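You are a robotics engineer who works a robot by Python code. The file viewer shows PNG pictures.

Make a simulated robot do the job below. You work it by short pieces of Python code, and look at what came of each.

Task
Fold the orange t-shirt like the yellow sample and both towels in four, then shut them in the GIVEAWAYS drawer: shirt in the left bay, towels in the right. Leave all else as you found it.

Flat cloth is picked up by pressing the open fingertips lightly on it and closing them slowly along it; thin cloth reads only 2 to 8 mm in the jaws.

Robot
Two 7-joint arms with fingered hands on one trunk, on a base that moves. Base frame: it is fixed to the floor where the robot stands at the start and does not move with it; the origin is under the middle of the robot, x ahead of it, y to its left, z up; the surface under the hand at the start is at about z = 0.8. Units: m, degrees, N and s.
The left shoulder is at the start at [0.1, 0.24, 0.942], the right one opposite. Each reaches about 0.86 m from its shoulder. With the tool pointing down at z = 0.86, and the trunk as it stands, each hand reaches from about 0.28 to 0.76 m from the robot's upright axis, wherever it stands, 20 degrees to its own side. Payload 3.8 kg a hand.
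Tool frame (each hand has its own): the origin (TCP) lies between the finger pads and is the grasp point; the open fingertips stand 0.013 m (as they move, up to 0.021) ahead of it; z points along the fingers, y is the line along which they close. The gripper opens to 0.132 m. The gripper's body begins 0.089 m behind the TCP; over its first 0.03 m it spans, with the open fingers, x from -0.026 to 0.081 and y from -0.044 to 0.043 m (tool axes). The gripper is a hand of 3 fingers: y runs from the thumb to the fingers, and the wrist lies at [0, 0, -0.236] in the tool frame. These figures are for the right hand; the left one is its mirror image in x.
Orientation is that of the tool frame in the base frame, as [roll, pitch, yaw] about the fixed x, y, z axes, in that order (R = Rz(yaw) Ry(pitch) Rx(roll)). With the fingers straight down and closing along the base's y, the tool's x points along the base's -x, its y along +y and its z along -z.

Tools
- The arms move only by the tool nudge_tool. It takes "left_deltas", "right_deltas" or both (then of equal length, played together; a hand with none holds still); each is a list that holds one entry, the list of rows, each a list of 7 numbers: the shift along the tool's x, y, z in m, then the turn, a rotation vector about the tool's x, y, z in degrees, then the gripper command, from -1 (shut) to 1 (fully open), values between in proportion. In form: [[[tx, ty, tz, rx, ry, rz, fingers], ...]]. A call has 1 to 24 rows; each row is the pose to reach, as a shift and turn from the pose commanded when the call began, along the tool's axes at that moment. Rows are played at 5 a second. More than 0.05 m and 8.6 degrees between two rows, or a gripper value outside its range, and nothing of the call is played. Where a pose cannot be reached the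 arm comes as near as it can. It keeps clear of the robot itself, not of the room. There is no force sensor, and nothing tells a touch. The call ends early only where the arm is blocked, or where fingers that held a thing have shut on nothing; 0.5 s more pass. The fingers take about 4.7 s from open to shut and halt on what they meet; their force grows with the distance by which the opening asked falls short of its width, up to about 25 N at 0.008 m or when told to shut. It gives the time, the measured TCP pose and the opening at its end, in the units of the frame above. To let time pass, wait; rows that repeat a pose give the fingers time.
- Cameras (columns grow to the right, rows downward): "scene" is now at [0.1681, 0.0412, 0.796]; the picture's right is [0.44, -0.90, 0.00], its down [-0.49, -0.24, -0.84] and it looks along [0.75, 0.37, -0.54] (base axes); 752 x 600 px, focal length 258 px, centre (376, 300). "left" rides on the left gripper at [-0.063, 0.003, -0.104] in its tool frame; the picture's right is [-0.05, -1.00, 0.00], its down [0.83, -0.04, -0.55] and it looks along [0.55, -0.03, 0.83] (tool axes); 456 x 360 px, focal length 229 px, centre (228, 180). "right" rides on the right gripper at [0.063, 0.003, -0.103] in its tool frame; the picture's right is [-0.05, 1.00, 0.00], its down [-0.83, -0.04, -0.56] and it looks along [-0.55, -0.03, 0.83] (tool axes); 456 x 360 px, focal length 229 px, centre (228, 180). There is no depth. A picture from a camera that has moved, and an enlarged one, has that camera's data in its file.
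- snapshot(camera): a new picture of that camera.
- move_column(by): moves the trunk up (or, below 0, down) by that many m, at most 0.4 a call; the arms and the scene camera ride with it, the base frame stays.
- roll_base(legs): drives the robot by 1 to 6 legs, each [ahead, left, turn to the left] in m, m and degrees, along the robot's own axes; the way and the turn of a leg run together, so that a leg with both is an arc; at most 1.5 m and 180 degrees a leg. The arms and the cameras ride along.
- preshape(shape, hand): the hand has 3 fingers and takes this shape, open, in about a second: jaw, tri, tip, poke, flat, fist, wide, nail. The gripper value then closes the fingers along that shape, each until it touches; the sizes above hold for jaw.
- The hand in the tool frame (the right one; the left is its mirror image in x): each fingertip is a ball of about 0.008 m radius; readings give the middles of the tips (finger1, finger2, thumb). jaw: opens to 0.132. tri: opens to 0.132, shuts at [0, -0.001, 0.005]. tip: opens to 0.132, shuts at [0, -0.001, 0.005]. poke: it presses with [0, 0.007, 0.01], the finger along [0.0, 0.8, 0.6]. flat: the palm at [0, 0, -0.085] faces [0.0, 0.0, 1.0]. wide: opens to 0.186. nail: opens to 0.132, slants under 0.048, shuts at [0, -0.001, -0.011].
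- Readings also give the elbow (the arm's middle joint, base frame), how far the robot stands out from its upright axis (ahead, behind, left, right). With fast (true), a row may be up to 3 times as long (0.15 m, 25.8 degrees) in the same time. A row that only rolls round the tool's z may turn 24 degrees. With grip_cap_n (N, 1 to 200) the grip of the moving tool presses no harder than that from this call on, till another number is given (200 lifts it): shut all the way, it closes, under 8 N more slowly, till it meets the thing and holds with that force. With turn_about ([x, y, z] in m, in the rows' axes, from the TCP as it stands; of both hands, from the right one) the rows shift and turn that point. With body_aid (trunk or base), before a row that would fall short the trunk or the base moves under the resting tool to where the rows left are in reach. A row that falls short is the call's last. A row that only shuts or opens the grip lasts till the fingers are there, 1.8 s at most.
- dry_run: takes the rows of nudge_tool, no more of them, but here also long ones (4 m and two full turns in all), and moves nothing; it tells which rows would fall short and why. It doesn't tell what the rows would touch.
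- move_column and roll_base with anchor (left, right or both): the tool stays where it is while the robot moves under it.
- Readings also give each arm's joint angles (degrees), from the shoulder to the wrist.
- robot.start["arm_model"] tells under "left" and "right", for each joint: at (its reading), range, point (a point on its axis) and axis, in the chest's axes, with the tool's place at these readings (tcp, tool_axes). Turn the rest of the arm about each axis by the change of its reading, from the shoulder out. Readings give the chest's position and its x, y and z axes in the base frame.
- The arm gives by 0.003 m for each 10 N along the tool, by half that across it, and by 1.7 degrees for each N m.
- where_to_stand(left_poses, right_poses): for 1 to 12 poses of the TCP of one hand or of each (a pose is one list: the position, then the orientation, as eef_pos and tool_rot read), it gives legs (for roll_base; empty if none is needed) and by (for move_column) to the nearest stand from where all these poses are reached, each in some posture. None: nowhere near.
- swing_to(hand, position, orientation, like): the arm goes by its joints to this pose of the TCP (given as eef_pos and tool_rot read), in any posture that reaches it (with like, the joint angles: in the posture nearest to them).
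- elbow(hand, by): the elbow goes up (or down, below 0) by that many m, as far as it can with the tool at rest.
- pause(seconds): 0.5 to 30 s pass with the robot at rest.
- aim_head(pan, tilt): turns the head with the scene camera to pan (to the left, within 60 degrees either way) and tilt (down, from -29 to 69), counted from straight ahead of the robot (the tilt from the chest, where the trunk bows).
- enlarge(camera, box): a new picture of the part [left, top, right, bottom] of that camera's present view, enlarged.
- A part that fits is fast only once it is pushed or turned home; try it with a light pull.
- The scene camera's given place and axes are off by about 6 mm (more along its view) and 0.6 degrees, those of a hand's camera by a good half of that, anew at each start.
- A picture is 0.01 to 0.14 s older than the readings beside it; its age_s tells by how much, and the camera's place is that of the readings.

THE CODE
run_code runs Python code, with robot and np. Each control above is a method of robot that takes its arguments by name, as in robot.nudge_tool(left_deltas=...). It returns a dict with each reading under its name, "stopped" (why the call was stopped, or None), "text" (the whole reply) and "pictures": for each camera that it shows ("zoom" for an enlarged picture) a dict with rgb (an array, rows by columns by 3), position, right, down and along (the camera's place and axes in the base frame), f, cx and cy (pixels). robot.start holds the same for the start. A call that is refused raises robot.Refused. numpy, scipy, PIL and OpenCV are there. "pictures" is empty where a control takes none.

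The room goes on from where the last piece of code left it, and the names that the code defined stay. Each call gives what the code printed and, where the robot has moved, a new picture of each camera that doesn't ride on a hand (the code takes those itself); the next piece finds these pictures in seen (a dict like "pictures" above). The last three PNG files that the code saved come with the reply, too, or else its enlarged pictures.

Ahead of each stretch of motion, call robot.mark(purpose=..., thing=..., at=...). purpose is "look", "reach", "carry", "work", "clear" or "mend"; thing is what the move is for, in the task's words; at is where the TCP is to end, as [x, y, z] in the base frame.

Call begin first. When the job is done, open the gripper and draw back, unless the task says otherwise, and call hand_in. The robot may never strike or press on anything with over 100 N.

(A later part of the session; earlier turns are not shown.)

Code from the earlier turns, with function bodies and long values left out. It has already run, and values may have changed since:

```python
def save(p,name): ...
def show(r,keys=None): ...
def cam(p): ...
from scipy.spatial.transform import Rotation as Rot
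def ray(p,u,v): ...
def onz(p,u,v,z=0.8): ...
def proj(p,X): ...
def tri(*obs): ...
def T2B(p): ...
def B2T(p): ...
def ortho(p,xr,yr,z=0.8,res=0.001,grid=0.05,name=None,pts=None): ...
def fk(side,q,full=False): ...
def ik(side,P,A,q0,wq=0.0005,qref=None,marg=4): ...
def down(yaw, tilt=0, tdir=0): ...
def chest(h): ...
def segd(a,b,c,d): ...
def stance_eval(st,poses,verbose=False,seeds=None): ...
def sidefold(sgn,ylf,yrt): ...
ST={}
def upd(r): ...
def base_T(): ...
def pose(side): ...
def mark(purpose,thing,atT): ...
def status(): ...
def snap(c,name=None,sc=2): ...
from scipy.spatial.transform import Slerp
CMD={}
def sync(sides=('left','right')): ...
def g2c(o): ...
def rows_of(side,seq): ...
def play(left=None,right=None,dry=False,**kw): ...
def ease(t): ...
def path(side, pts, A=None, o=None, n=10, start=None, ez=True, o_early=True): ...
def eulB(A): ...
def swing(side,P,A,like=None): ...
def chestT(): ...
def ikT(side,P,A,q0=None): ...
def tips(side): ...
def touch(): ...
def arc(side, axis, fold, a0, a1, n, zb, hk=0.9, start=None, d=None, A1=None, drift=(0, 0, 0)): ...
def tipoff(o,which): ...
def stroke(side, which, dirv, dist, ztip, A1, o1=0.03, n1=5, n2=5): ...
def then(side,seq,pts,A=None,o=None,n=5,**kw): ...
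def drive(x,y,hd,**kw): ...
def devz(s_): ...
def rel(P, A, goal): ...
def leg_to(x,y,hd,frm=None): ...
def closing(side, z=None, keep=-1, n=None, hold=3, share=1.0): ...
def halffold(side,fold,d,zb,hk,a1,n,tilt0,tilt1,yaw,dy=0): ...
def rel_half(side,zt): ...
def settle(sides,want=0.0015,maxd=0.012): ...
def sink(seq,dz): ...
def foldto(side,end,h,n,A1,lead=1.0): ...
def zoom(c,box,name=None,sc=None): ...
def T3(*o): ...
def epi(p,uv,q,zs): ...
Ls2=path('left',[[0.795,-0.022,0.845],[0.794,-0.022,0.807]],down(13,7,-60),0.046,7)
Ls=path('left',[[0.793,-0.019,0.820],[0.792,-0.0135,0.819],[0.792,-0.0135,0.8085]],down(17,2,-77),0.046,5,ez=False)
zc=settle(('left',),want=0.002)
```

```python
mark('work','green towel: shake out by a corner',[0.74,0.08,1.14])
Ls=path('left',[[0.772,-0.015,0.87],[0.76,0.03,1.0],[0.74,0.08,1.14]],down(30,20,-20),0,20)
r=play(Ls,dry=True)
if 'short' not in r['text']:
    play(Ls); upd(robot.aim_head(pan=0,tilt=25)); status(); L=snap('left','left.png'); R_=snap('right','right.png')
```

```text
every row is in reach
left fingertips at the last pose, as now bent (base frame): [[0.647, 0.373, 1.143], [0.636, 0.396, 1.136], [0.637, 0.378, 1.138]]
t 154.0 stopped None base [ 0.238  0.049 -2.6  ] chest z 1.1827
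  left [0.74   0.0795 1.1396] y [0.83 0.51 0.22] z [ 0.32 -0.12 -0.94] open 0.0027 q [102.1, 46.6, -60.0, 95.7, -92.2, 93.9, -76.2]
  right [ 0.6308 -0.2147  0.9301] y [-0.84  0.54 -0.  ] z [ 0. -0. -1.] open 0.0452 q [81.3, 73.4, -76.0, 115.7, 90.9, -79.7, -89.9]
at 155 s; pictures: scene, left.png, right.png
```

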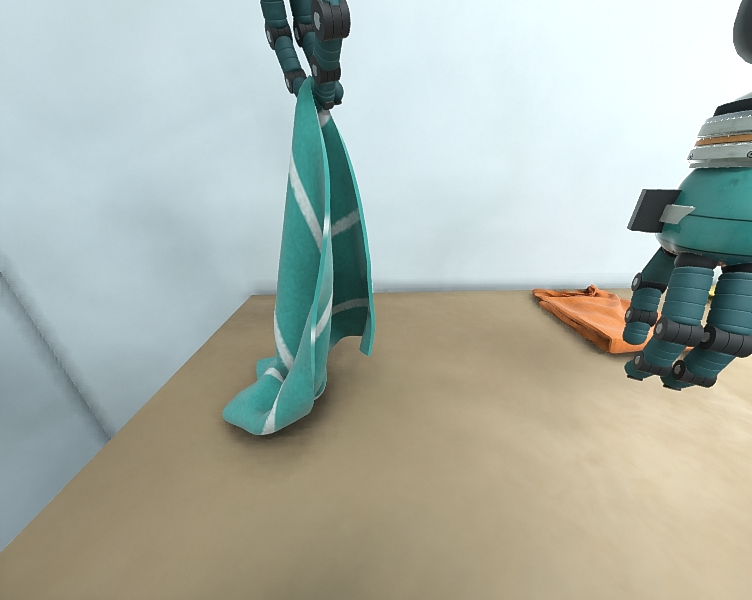

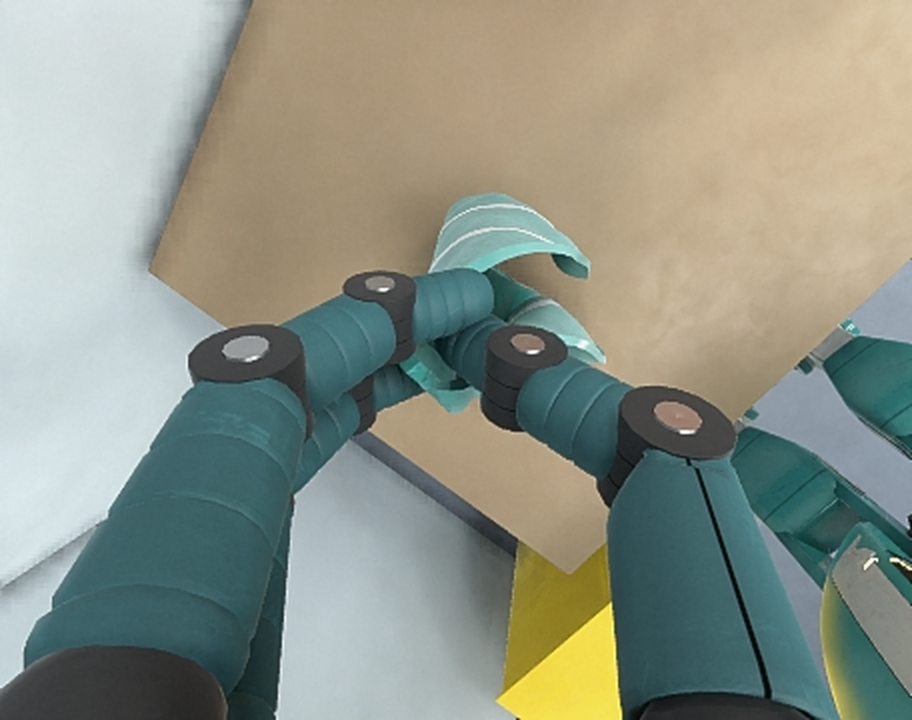

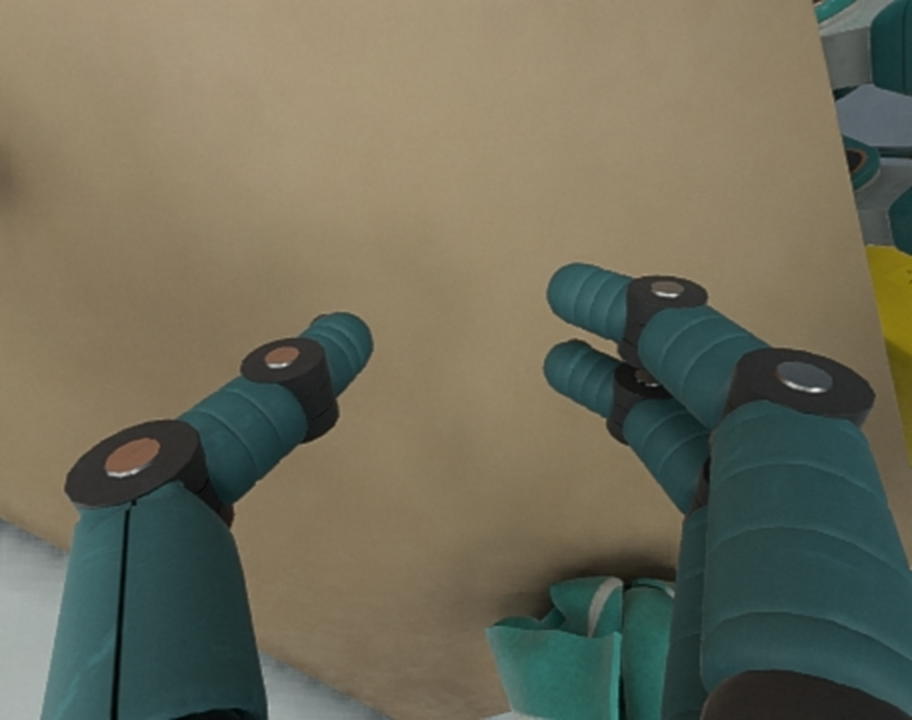

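```python
S=seen['scene']; ZS=zoom('scene',[200,250,440,442],'z2.png'); ZR=zoom('right',[225,270,345,360],'z3.png'); ZL=zoom('left',[200,85,320,200],'z1.png')
print('corner',T3((S,369,355),(R_,617/2,633/2),(L,588/2,275/2)))
print('corner',T3((S,369,355),(R_,617/2,633/2)))
print('bottom far',T3((S,340,337),(R_,490/2,628/2),(L,495/2,195/2)))
for uv in [(370,300),(358,212),(328,115)]:
    o,d=ray(S,*uv); o=B2T(o);d=B2T(d); print(np.round(o+d*(0.72-o[0])/d[0],3))
```

```text
corner (array([0.691, 0.05 , 0.884]), [[np.float64(-9.4), np.float64(0.4)], [np.float64(1.2), np.float64(0.9)], [np.float64(4.5), np.float64(-6.9)]])
corner (array([0.689, 0.039, 0.887]), [[np.float64(-0.1), np.float64(-0.7)], [np.float64(0.2), np.float64(-0.6)]])
bottom far (array([0.793, 0.068, 0.844]), [[np.float64(9.7), np.float64(0.0)], [np.float64(3.9), np.float64(0.1)], [np.float64(-6.1), np.float64(4.7)]])
[0.72  0.036 0.943]
[0.72  0.048 1.042]
[0.72  0.072 1.124]
at 156 s; pictures: z2.png, z3.png, z1.png
```

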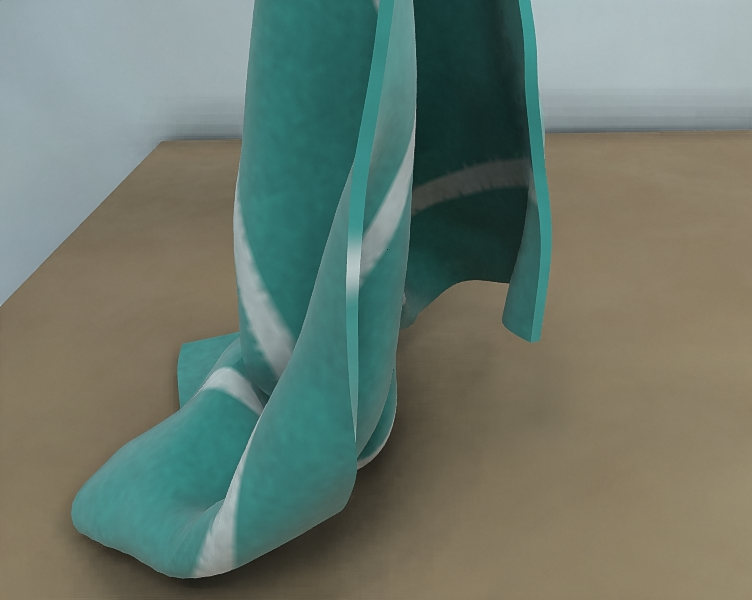

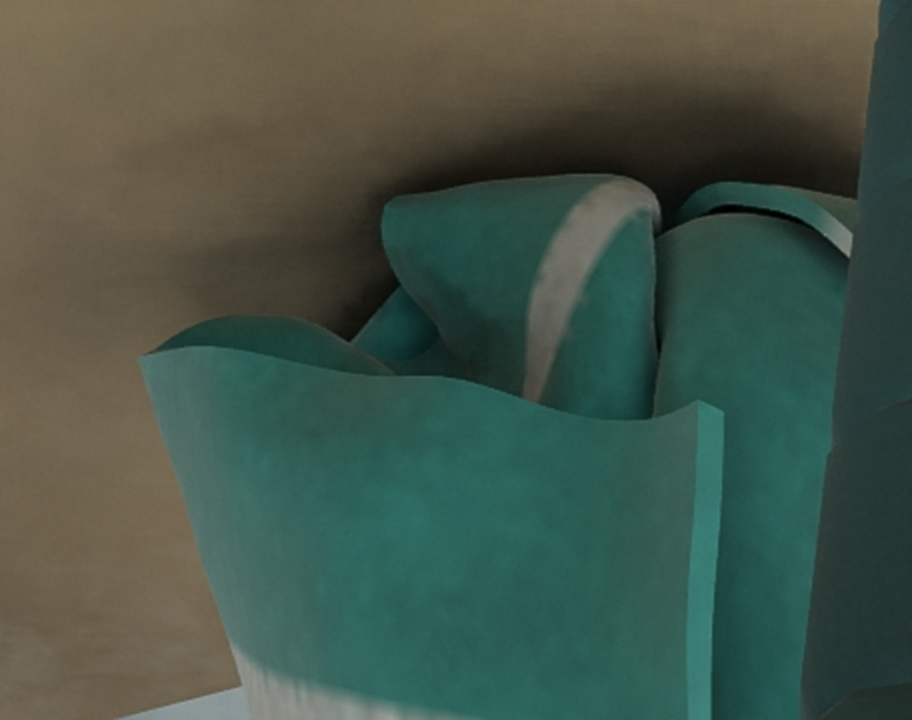

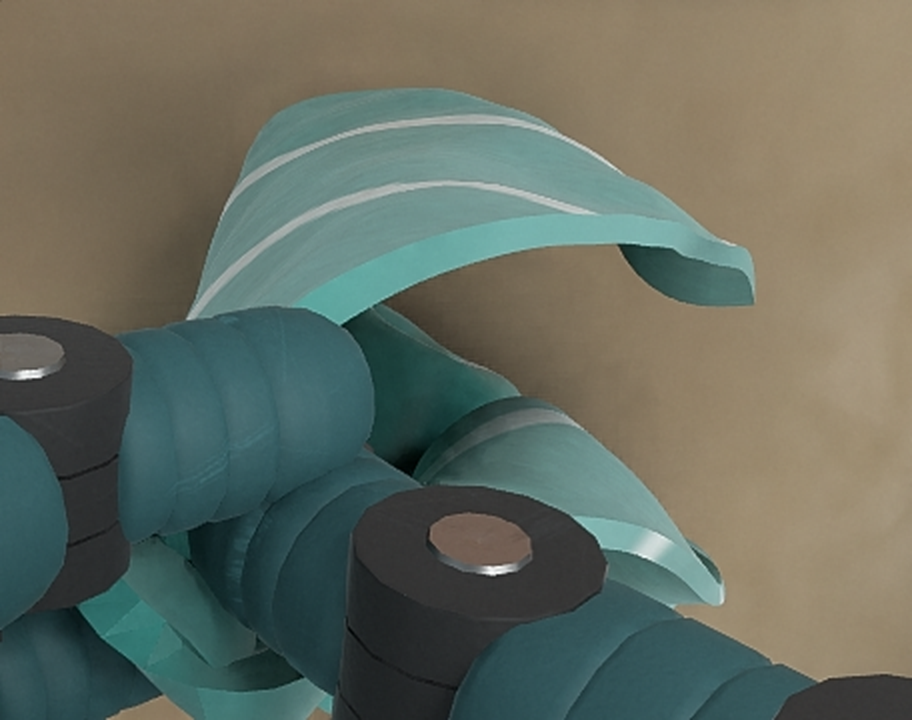

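```python
def aim(head,pitch,ysign):
    # tool z along heading/pitch-down; y level, to the left (+1) or right (-1)
    h,p=np.radians([head,pitch]); z=np.array([np.cos(h)*np.cos(p),np.sin(h)*np.cos(p),-np.sin(p)]); y=ysign*np.array([-np.sin(h),np.cos(h),0])
    return np.stack([np.cross(y,z),y,z],1)
def ikpath(side,keys,q=None,n=6):
    q=np.array(ST[side+'_joint angles'] if q is None else q); P0,A0=CMD[side]
    for P,A in keys:
        sl=Slerp([0,1],Rot.from_matrix([A0,A])); w=0
        for t in np.linspace(0,1,n+1)[1:]:
            q,e,a=ikT(side,P0+(np.array(P)-P0)*t,sl(t).as_matrix(),q); w=max(w,e+a*0.004)
        print(side,np.round(P,2),'rot',round(np.degrees(Rot.from_matrix(A@A0.T).magnitude())),np.round(q),'err',round(w,3)); P0,A0=np.array(P),A
for ys,yw in((1,180),(-1,0)):
    print(ys)
    ikpath('right',[([0.68,0.015,0.93],aim(32,25,ys)),([0.716,0.04,0.912],aim(32,25,ys)),([0.74,-0.08,1.1],down(yw+(0 if ys<0 else -30),40,0)),([0.8,-0.12,1.27],down(yw,45,0)),([0.6,-0.12,1.0],down(yw,10,0)),([0.78,-0.12,0.83],down(yw,0,0))])
ikpath('left',[([0.8,0.12,1.27],down(0,45,0)),([0.6,0.12,1.0],down(0,10,0)),([0.78,0.12,0.83],down(0,0,0))])
```

```text
1
right [0.68 0.02 0.93] rot 69 [ 44.  46. -61. 131.   0. -58. -28.] err 0.0
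right [0.72 0.04 0.91] rot 0 [ 47.  41. -62. 121.   0. -55. -28.] err 0.0
right [ 0.74 -0.08  1.1 ] rot 53 [ 91.  56. -60. 120.  61. -91. -71.] err 0.0
right [ 0.8  -0.12  1.27] rot 30 [ 107.   59.  -56.   98.   72.  -91. -121.] err 0.0
right [ 0.6  -0.12  1.  ] rot 35 [ 84.  64. -63. 130.  87. -91. -98.] err 0.0
right [ 0.78 -0.12  0.83] rot 10 [  78.   37.  -73.   68.   81.  -80. -137.] err 0.0
-1
right [0.68 0.02 0.93] rot 159 [ 101.   44. -124.  131.  -14.  -66. -143.] err 0.0
right [0.72 0.04 0.91] rot 0 [ 100.   39. -122.  121.  -12.  -61. -142.] err 0.0
right [ 0.74 -0.08  1.1 ] rot 77 [ 162.   14. -143.  138.   38.  -53. -168.] err 0.196
right [ 0.8  -0.12  1.27] rot 5 [ 163.   50. -143.   97.  -63.   39. -126.] err 0.288
right [ 0.6  -0.12  1.  ] rot 35 [ 149.   50. -143.  129.  -68.   34. -108.] err 0.0
right [ 0.78 -0.12  0.83] rot 10 [ 105.   32. -127.   67.  -52.   51. -145.] err 0.0
left [0.8  0.12 1.27] rot 42 [ 114.   52.  -64.   96. -108.   93. -110.] err 0.0
left [0.6  0.12 1.  ] rot 35 [ 92.  52. -69. 126. -93.  91. -83.] err 0.0
left [0.78 0.12 0.83] rot 10 [  81.   32.  -77.   67.  -97.   78. -126.] err 0.0
at 156 s; pictures: none, as the robot has not moved
```

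```python
AE=aim(27,24,1)
Rs=path('right',[[0.645,-0.06,0.925],[0.66,0.036,0.918]],AE,0.032,14)
r=play(right=Rs,dry=True)
if 'short' not in r['text']:
    mark('reach','green towel, next corner',[0.716,0.04,0.912])
    play(right=Rs); status(); R_=snap('right','right.png'); L=snap('left'); ZL=zoom('left',[200,85,350,215],'z1.png')
```

```text
every row is in reach
right fingertips at the last pose, as now bent (base frame): [[0.56, 0.328, 0.905], [0.566, 0.335, 0.927], [0.612, 0.292, 0.917]]
t 159.1 stopped None base [ 0.238  0.049 -2.6  ] chest z 1.1829
  left [0.74   0.0794 1.1398] y [0.83 0.51 0.22] z [ 0.32 -0.12 -0.94] open 0.0027 q [102.1, 46.5, -60.1, 95.6, -92.2, 93.9, -76.3]
  right [0.6598 0.0355 0.9189] y [-0.45  0.89 -0.  ] z [ 0.81  0.41 -0.41] open 0.0331 q [48.2, 41.3, -71.1, 131.7, -10.2, -69.8, -17.5]
at 159 s; pictures: scene, right.png, z1.png
```

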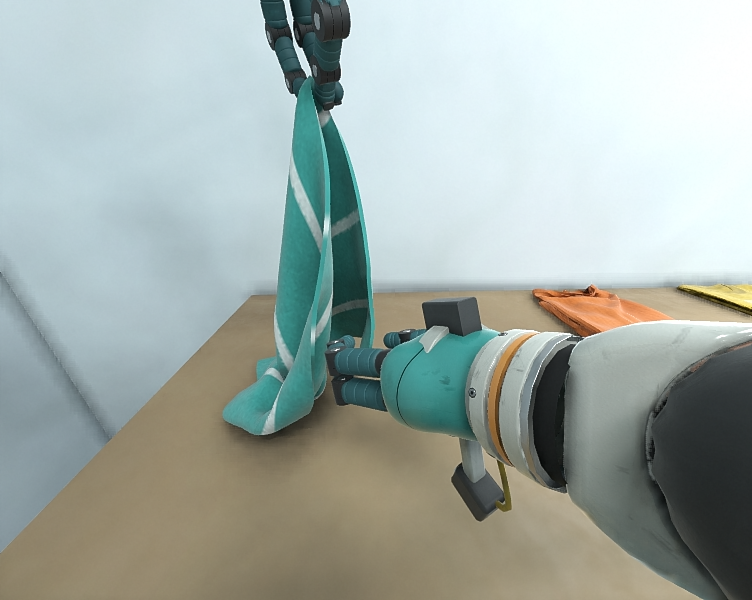

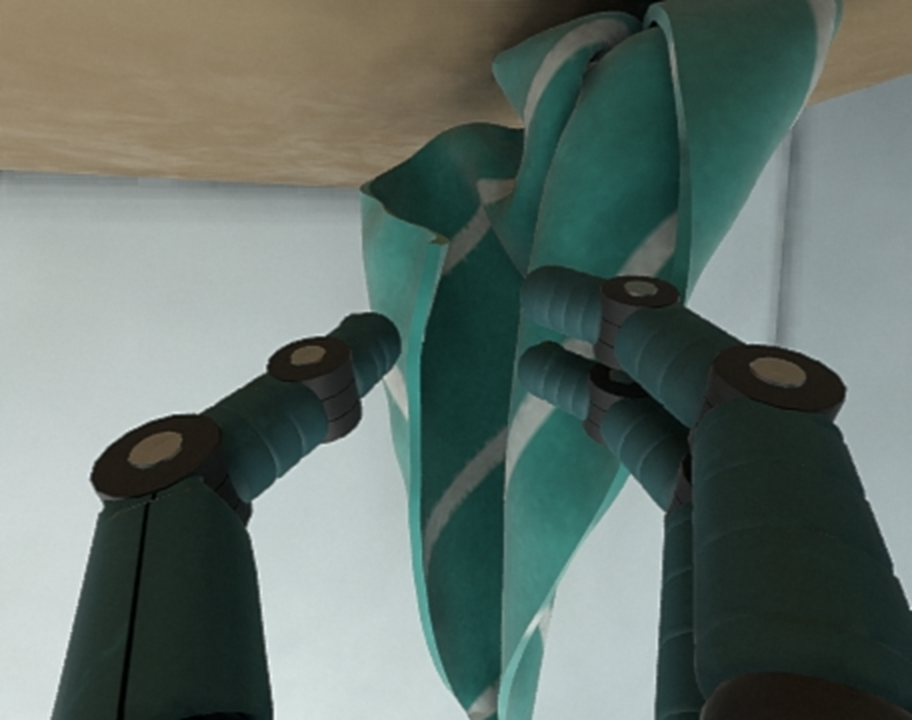

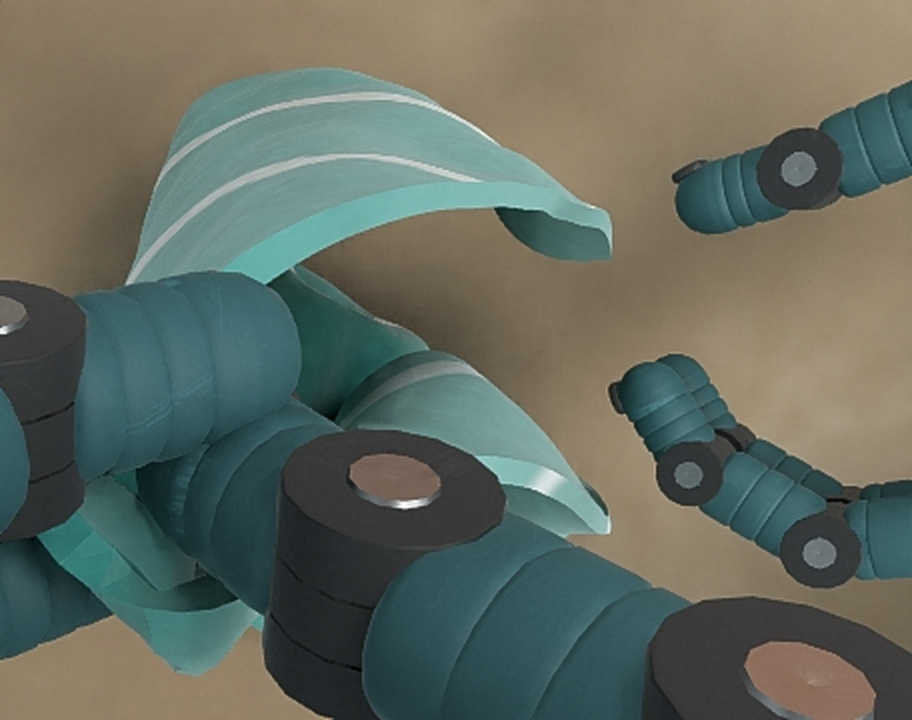

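```python
print('corner',T3((S,369,355),(R_,438/2,240/2)))
Rs=path('right',[[0.718,0.039,0.912]],AE,0.032,6)
P,A,o=Rs[-1]; Rs+=[(P,A,o_) for o_ in (0.026,0.02,0.014,0.007,0,0,0,0)]
play(right=Rs); touch(); R_=snap('right','right.png'); ZL=zoom('left',[200,85,350,215],'z1.png')
```

```text
corner (array([0.682, 0.04 , 0.89 ]), [[np.float64(-0.7), np.float64(0.7)], [np.float64(-1.5), np.float64(1.1)]])
left cmd [0.74 0.08 1.14] dev mm [ 0.  -0.5 -0.3] rot [ 0.   0.3 -0.2] open 0.0027 tips [[-0.0119, -0.002, 0.0012], [0.0119, 0.0101, 0.0044], [-0.0004, -0.0034, 0.0008]]
right cmd [0.718 0.039 0.912] dev mm [-0.  -0.   0.4] rot [-0.2  0.1  0. ] open 0.0101 tips [[0.0117, 0.0073, 0.0027], [-0.0117, 0.0082, 0.0016], [0.0007, -0.0064, -0.0006]]
at 163 s; pictures: scene, right.png, z1.png
```

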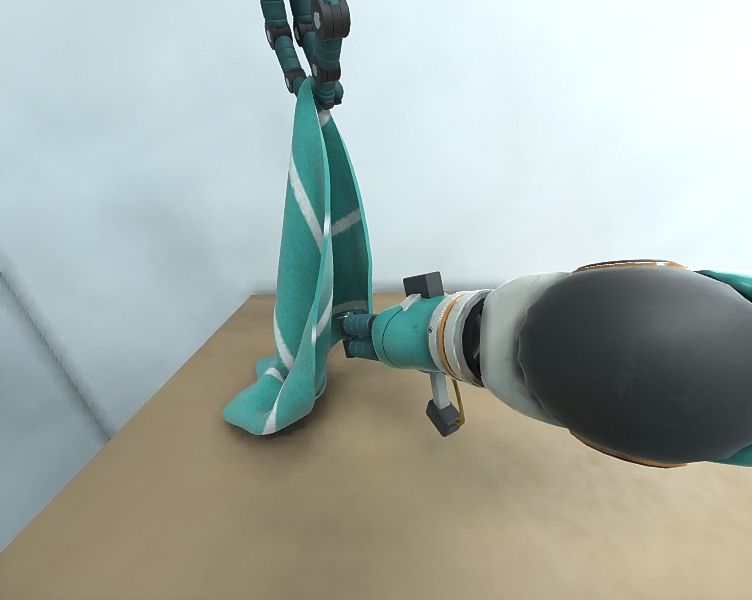

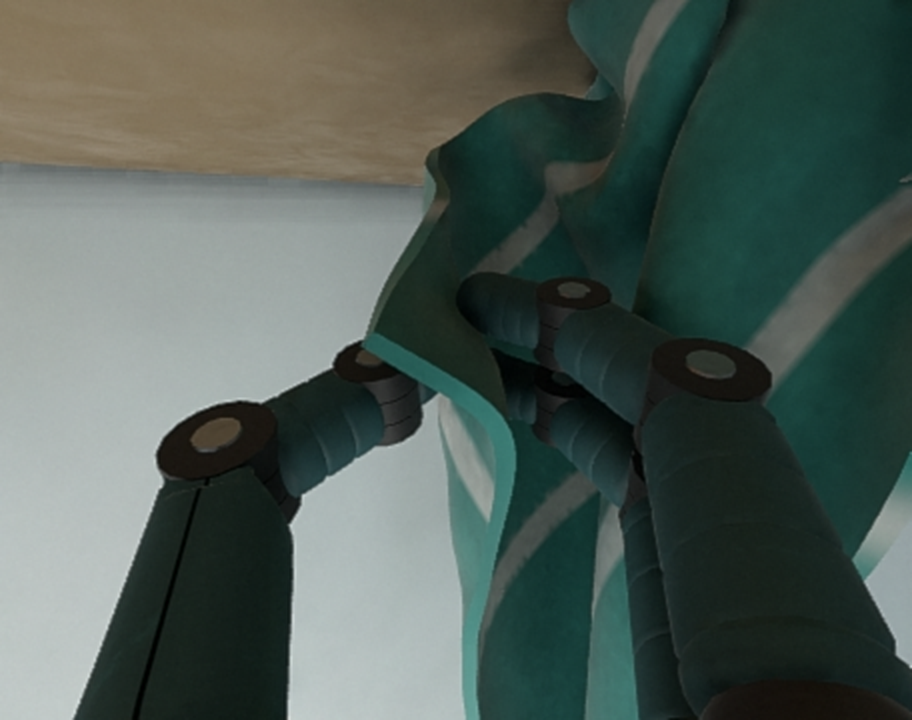

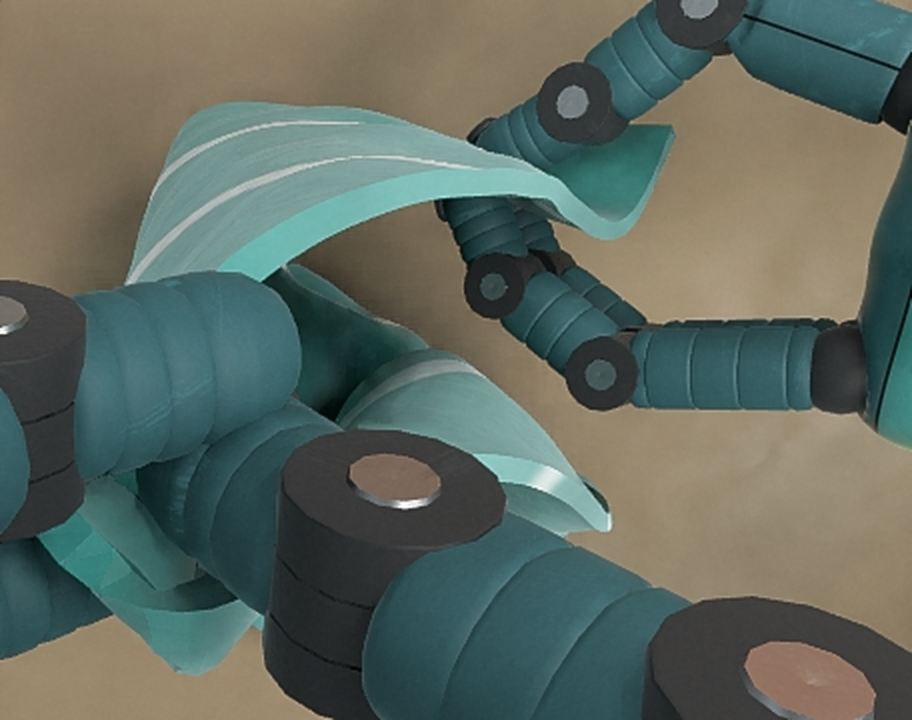

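```python
n=24
Ls=path('left',[[0.77,0.10,1.27]],down(0,33,0),0,n)
v0=CMD['right'][0]-CMD['left'][0]; v1=np.array([0,-0.228,0.]); ang=np.arccos(v0@v1/np.linalg.norm(v0)/np.linalg.norm(v1))
sl=Slerp([0,1],Rot.from_matrix([CMD['right'][1],down(180,33,0)])); Rs=[]
for i in range(n):
    t=ease((i+1)/n); v=(np.sin((1-t)*ang)*v0+np.sin(t*ang)*v1)/np.sin(ang)
    v*=(1-0.03*np.sin(np.pi*t))
    Rs.append((Ls[i][0]+v,sl(min(1,t)).as_matrix(),0))
r=play(Ls,Rs,dry=True)
if 'short' not in r['text']:
    mark('work','green towel: spread it',[0.77,-0.014,1.27])
    play(Ls,Rs); status(); L=snap('left','left.png'); R_=snap('right','right.png')
```

```text
every row is in reach
left fingertips at the last pose, as now bent (base frame): [[0.662, 0.401, 1.268], [0.663, 0.428, 1.272], [0.656, 0.411, 1.267]]
right fingertips at the last pose, as now bent (base frame): [[0.754, 0.193, 1.264], [0.743, 0.214, 1.264], [0.757, 0.208, 1.274]]
t 168.6 stopped None base [ 0.238  0.049 -2.6  ] chest z 1.1828
  left [0.7701 0.0998 1.2704] y [0.84 0.   0.55] z [ 0.55 -0.   -0.84] open 0.002 q [116.4, 46.7, -61.2, 87.4, -97.5, 100.5, -112.8]
  right [ 0.7699 -0.1276  1.2703] y [-0.84  0.   -0.55] z [ 0.55 -0.   -0.84] open 0.0078 q [119.7, 62.2, -72.1, 92.2, 91.6, -89.2, -124.7]
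at 170 s; pictures: scene, left.png, right.png
```

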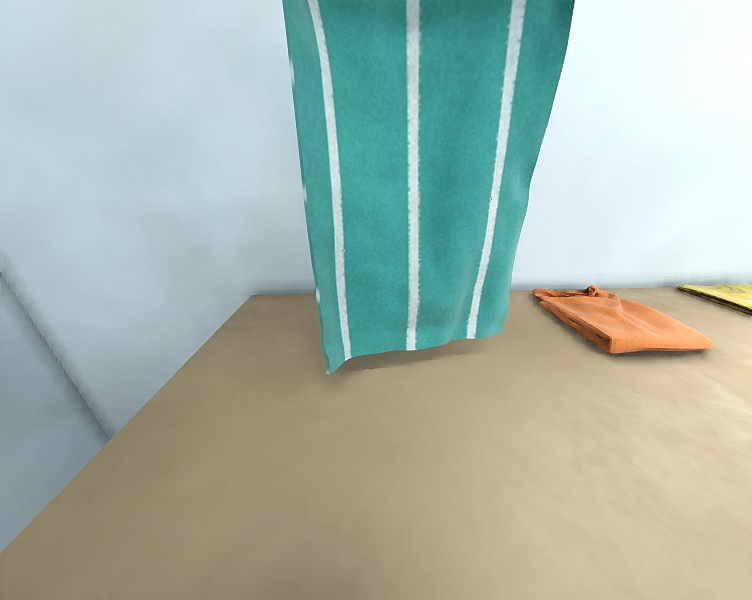

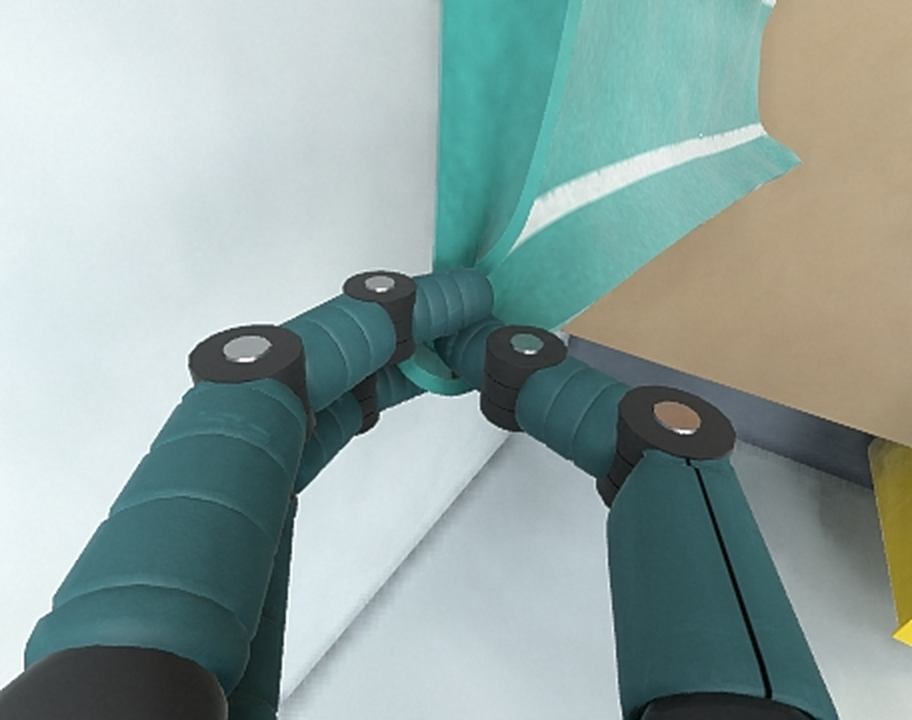

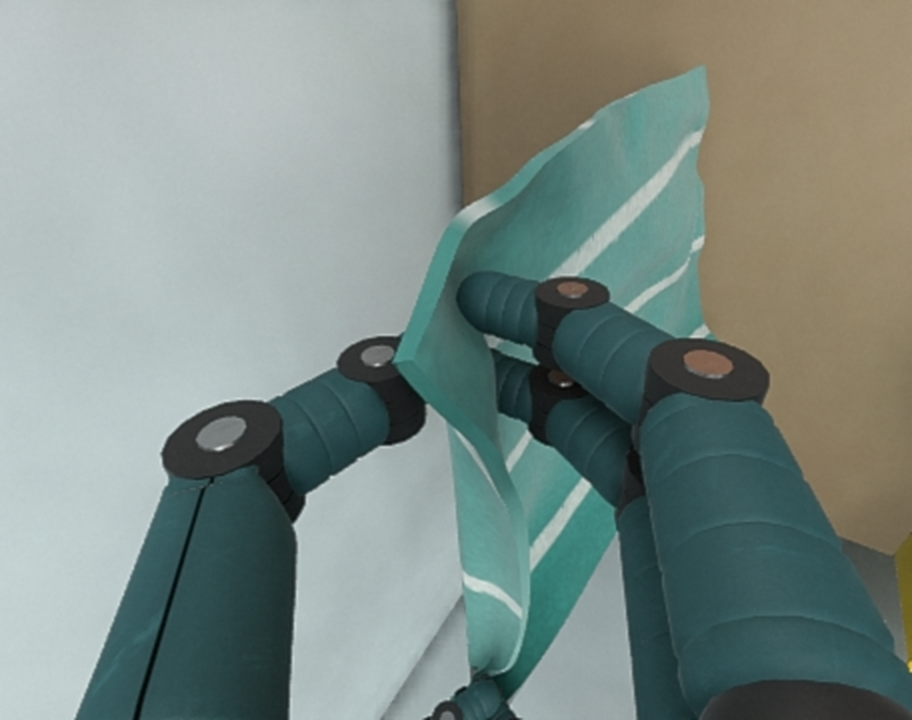

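```python
S=seen['scene']
print('BL',T3((S,328,374),(L,800/2,162/2)))
print('BR',T3((S,503,333),(R_,705/2,67/2)))
print('stripeL',T3((S,348,358),(L,762/2,130/2),(R_,705/2,333/2)))
print('stripeM',T3((S,411,350),(R_,701/2,242/2)))
print('stripeR',T3((S,470,338),(R_,701/2,135/2)))
```

```text
BL (array([0.696, 0.093, 0.853]), [[np.float64(-2.3), np.float64(0.0)], [np.float64(0.6), np.float64(-1.8)]])
BR (array([ 0.786, -0.173,  0.851]), [[np.float64(-2.2), np.float64(-0.8)], [np.float64(1.7), np.float64(-1.9)]])
stripeL (array([0.732, 0.073, 0.852]), [[np.float64(-3.9), np.float64(-1.2)], [np.float64(0.7), np.float64(-1.8)], [np.float64(0.8), np.float64(-1.3)]])
stripeM (array([ 0.758, -0.022,  0.843]), [[np.float64(-1.8), np.float64(-1.0)], [np.float64(1.0), np.float64(-1.3)]])
stripeR (array([ 0.779, -0.12 ,  0.847]), [[np.float64(-1.2), np.float64(-0.5)], [np.float64(0.8), np.float64(-1.0)]])
at 170 s; pictures: none, as the robot has not moved
```

```python
def both(keys,tilts,n,yl,yr,yawl,yawr,zoff=(0,0),gl=0,gr=0):
    # keys: (x,z) waypoints for both hands; tilt follows the waypoints
    P0=CMD['left'][0]; K=np.array([[P0[0],P0[2]-zoff[0]]]+list(keys),float)
    s=np.r_[0,np.cumsum(np.linalg.norm(np.diff(K,axis=0),axis=1))]; s/=s[-1]
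    from scipy.interpolate import PchipInterpolator
    f=PchipInterpolator(s,K); ft=PchipInterpolator(s,tilts); Ls=[];Rs=[]
    for i in range(1,n+1):
        t=ease(i/n); x,z=f(t); tl=float(ft(t))
        Ls.append((np.array([x,yl,z+zoff[0]]),down(yawl,tl,0),gl)); Rs.append((np.array([x,yr,z+zoff[1]]),down(yawr,tl,0),gr))
    return Ls,Rs
L1,R1=both([(0.90,1.245)],[33,42],7,0.10,-0.128,0,180)
r=play(L1,R1,dry=True)
if 'short' not in r['text']:
    mark('work','green towel: lay it flat',[0.54,-0.014,0.97])
    play(L1,R1)
    L2,R2=both([(0.86,1.215),(0.75,1.17),(0.54,0.97)],[42,40,30,0],24,0.10,-0.128,0,180)
    r=play(L2,R2,dry=True)
    if 'short' not in r['text']:
        play(L2,R2); status(); L=snap('left','left.png'); R_=snap('right','right.png')
```

```text
every row is in reach
left fingertips at the last pose, as now bent (base frame): [[0.781, 0.456, 1.243], [0.78, 0.482, 1.248], [0.774, 0.466, 1.242]]
right fingertips at the last pose, as now bent (base frame): [[0.873, 0.247, 1.238], [0.863, 0.269, 1.238], [0.874, 0.261, 1.249]]
every row is in reach
left fingertips at the last pose, as now bent (base frame): [[0.452, 0.305, 0.969], [0.452, 0.331, 0.966], [0.446, 0.315, 0.969]]
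right fingertips at the last pose, as now bent (base frame): [[0.543, 0.096, 0.967], [0.533, 0.117, 0.967], [0.549, 0.112, 0.97]]
t 178.3 stopped None base [ 0.238  0.049 -2.6  ] chest z 1.1827
  left [0.5393 0.0991 0.9702] y [ 1. -0.  0.] z [ 0. -0. -1.] open 0.002 q [88.2, 45.7, -68.5, 128.0, -88.8, 91.6, -77.3]
  right [ 0.5392 -0.1276  0.9703] y [-1. -0.  0.] z [-0. -0. -1.] open 0.0078 q [96.7, 69.0, -83.4, 134.9, 95.7, -77.6, -97.2]
at 179 s; pictures: scene, left.png, right.png
```

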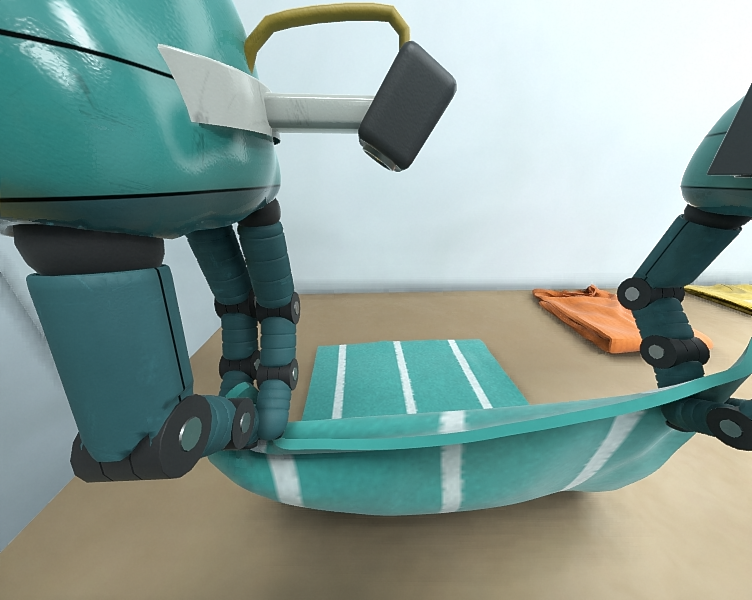

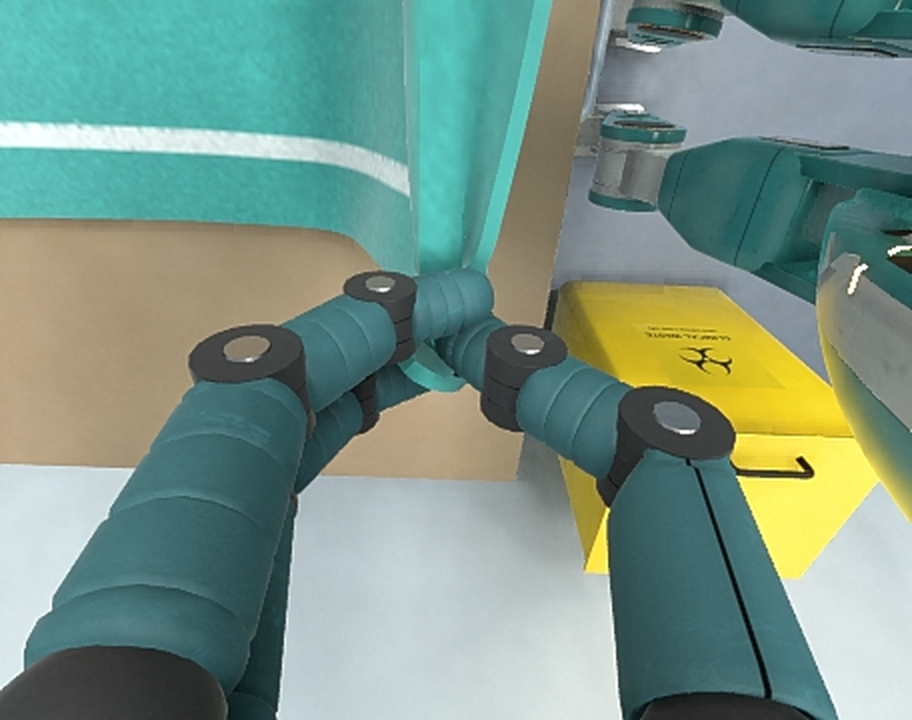

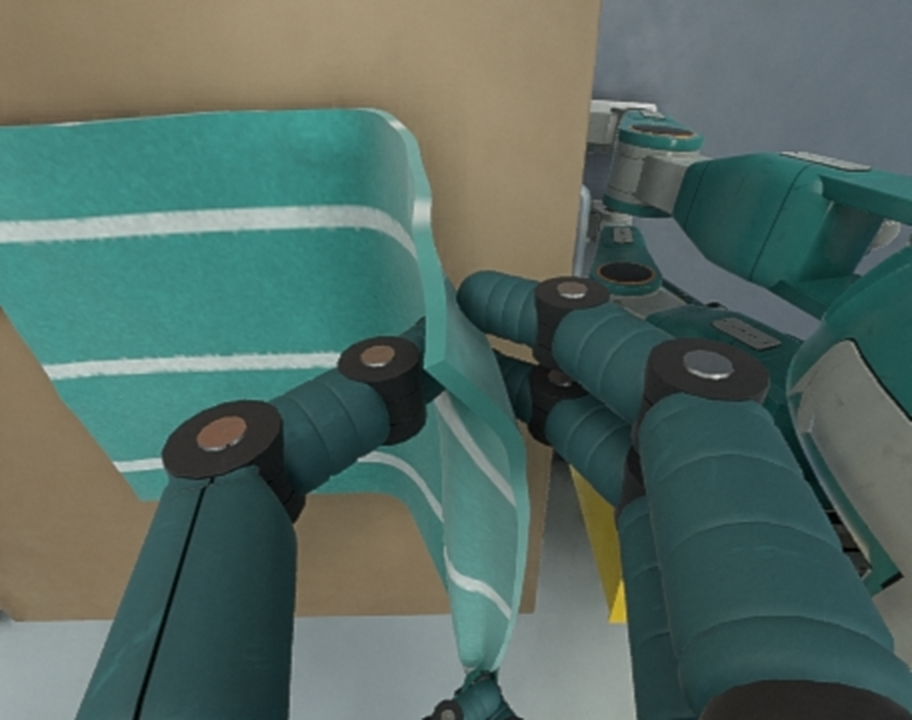

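```python
S=seen['scene']
for uv in [(318,346),(397,341),(483,339),(528,404),(303,418)]: print('S',np.round(B2T(onz(S,*uv,0.805)),4))
for uv in [(140,500),(0,308),(0,128),(350,108),(370,492)]: print('R',np.round(B2T(onz(R_,uv[0]/2,uv[1]/2,0.805)),4))
for uv in [(0,220),(330,231)]: print('L',np.round(B2T(onz(L,uv[0]/2,uv[1]/2,0.801)),4))
print('top edge mid stripe',T3((S,452,436),(R_,521/2,505/2)))
```

```text
S [0.8263 0.1279 0.805 ]
S [ 0.8361 -0.0141  0.805 ]
S [ 0.836  -0.1741  0.805 ]
S [ 0.6831 -0.1695  0.805 ]
S [0.6731 0.1217 0.805 ]
R [0.832  0.1213 0.805 ]
R [ 0.8409 -0.0688  0.805 ]
R [ 0.7772 -0.1712  0.805 ]
R [ 0.5922 -0.1708  0.805 ]
R [0.6278 0.1219 0.805 ]
L [0.8102 0.1317 0.801 ]
L [0.6146 0.1287 0.801 ]
top edge mid stripe (array([ 0.526, -0.011,  0.94 ]), [[np.float64(15.6), np.float64(24.8)], [np.float64(-10.7), np.float64(9.5)]])
at 179 s; pictures: none, as the robot has not moved
```

```python
Ls=path('left',[[0.62,0.102,0.982],[0.725,0.104,0.925],[0.797,0.105,0.822]],down(0,6,180),0,16)
Rs=path('right',[[0.62,-0.130,0.982],[0.725,-0.132,0.925],[0.798,-0.133,0.824]],down(180,6,180),0,16)
r=play(Ls,Rs,dry=True)
if 'short' not in r['text']:
    mark('work','green towel: first fold',[0.8,-0.014,0.823])
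    play(Ls,Rs); touch(); L=snap('left','left.png'); R_=snap('right','right.png'); ortho(snap('scene'),(0.5,0.95),(-0.27,0.23),z=0.808,res=0.0007,name='o1.png')
```

```text
every row is in reach
left fingertips at the last pose, as now bent (base frame): [[0.684, 0.416, 0.821], [0.683, 0.443, 0.817], [0.677, 0.426, 0.822]]
right fingertips at the last pose, as now bent (base frame): [[0.778, 0.198, 0.822], [0.769, 0.221, 0.822], [0.785, 0.215, 0.824]]
left cmd [0.797 0.105 0.822] dev mm [ 0.2 -0.   1.1] rot [-0.1  0.  -0.1] open 0.002 tips [[-0.0118, -0.0034, 0.0016], [0.012, 0.0085, 0.0042], [-0.0004, -0.0034, 0.0008]]
right cmd [ 0.798 -0.133  0.824] dev mm [-0.7  0.5  0.4] rot [ 0.  -0.2  0.3] open 0.0078 tips [[0.0117, 0.0077, 0.0034], [-0.0118, 0.0069, 0.0028], [-0.0001, -0.0046, 0.0002]]
at 182 s; pictures: scene, left.png, right.png, o1.png
```

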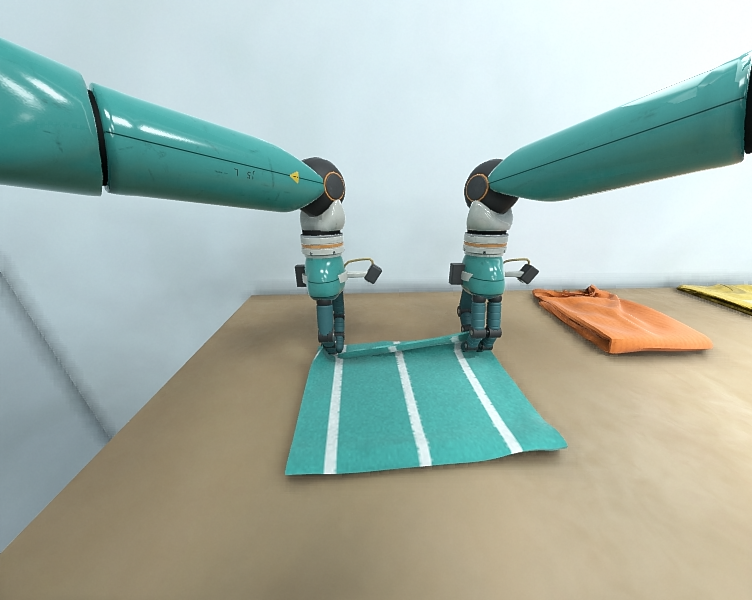

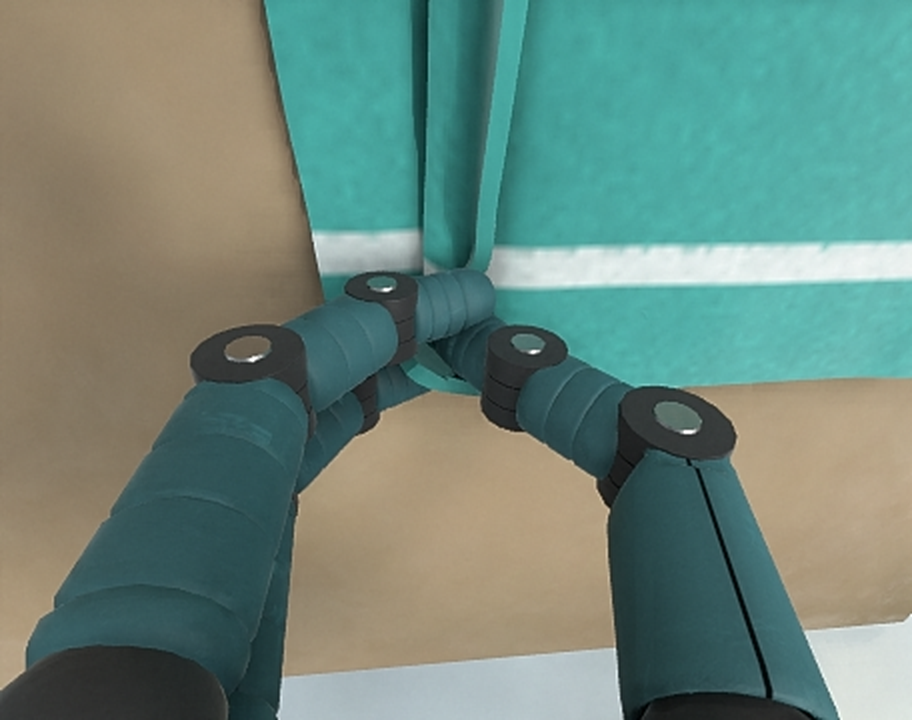

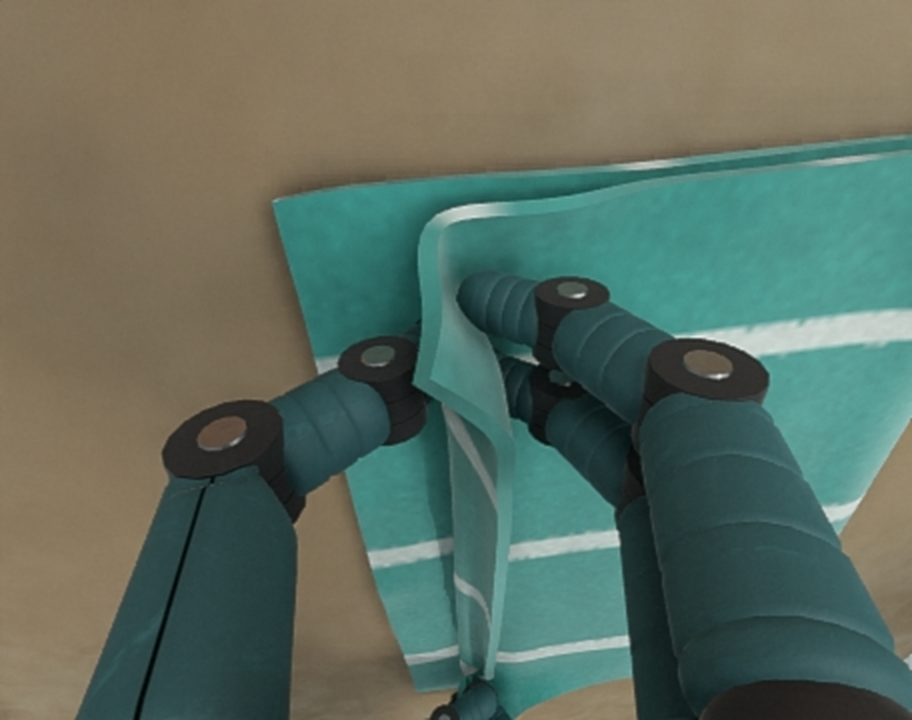

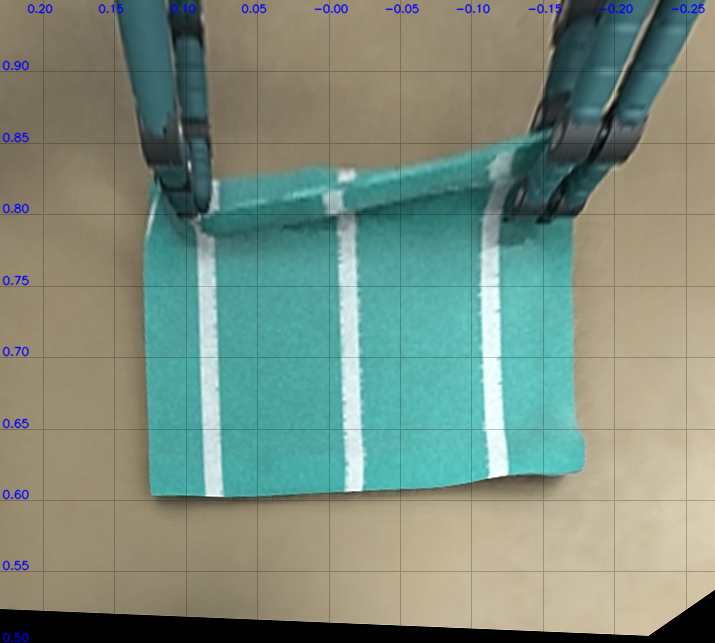

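```python
Ls=stroke('left',-1,[1,0,0],0.035,0.816,down(0,12,0),o1=0.034,n1=6,n2=5); Rs=stroke('right',1,[1,0,0],0.038,0.820,down(180,9,0),o1=0.034,n1=6,n2=5)
Ls=then('left',Ls,[Ls[-1][0]+[0,0,0.05],[0.80,0.12,0.93]],down(15,5,0),0.046,6); Rs=then('right',Rs,[Rs[-1][0]+[0,0,0.05],[0.79,-0.17,0.93]],down(170,3,0),0.046,6)
r=play(Ls,Rs,dry=True)
if 'short' not in r['text']:
    mark('clear','green towel',[0.8,-0.02,0.93])
    play(Ls,Rs); status(); L=snap('left','left.png'); R_=snap('right','right.png'); ortho(snap('scene'),(0.5,0.95),(-0.27,0.23),z=0.808,res=0.0007,name='o1.png')
```

```text
every row is in reach
left fingertips at the last pose, as now bent (base frame): [[0.682, 0.432, 0.929], [0.677, 0.458, 0.927], [0.674, 0.441, 0.929]]
right fingertips at the last pose, as now bent (base frame): [[0.784, 0.162, 0.927], [0.779, 0.186, 0.927], [0.794, 0.177, 0.931]]
t 186.0 stopped None base [ 0.238  0.049 -2.6  ] chest z 1.1825
  left [0.7995 0.1196 0.929 ] y [0.96 0.26 0.08] z [ 0.09  0.   -1.  ] open 0.046 q [88.2, 36.7, -72.5, 72.8, -96.4, 84.8, -108.6]
  right [ 0.7897 -0.17    0.9302] y [-0.98  0.17 -0.05] z [ 0.06  0.   -1.  ] open 0.0445 q [92.2, 50.4, -85.2, 76.0, 95.7, -76.7, -128.4]
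at 186 s; pictures: scene, left.png, right.png, o1.png
```

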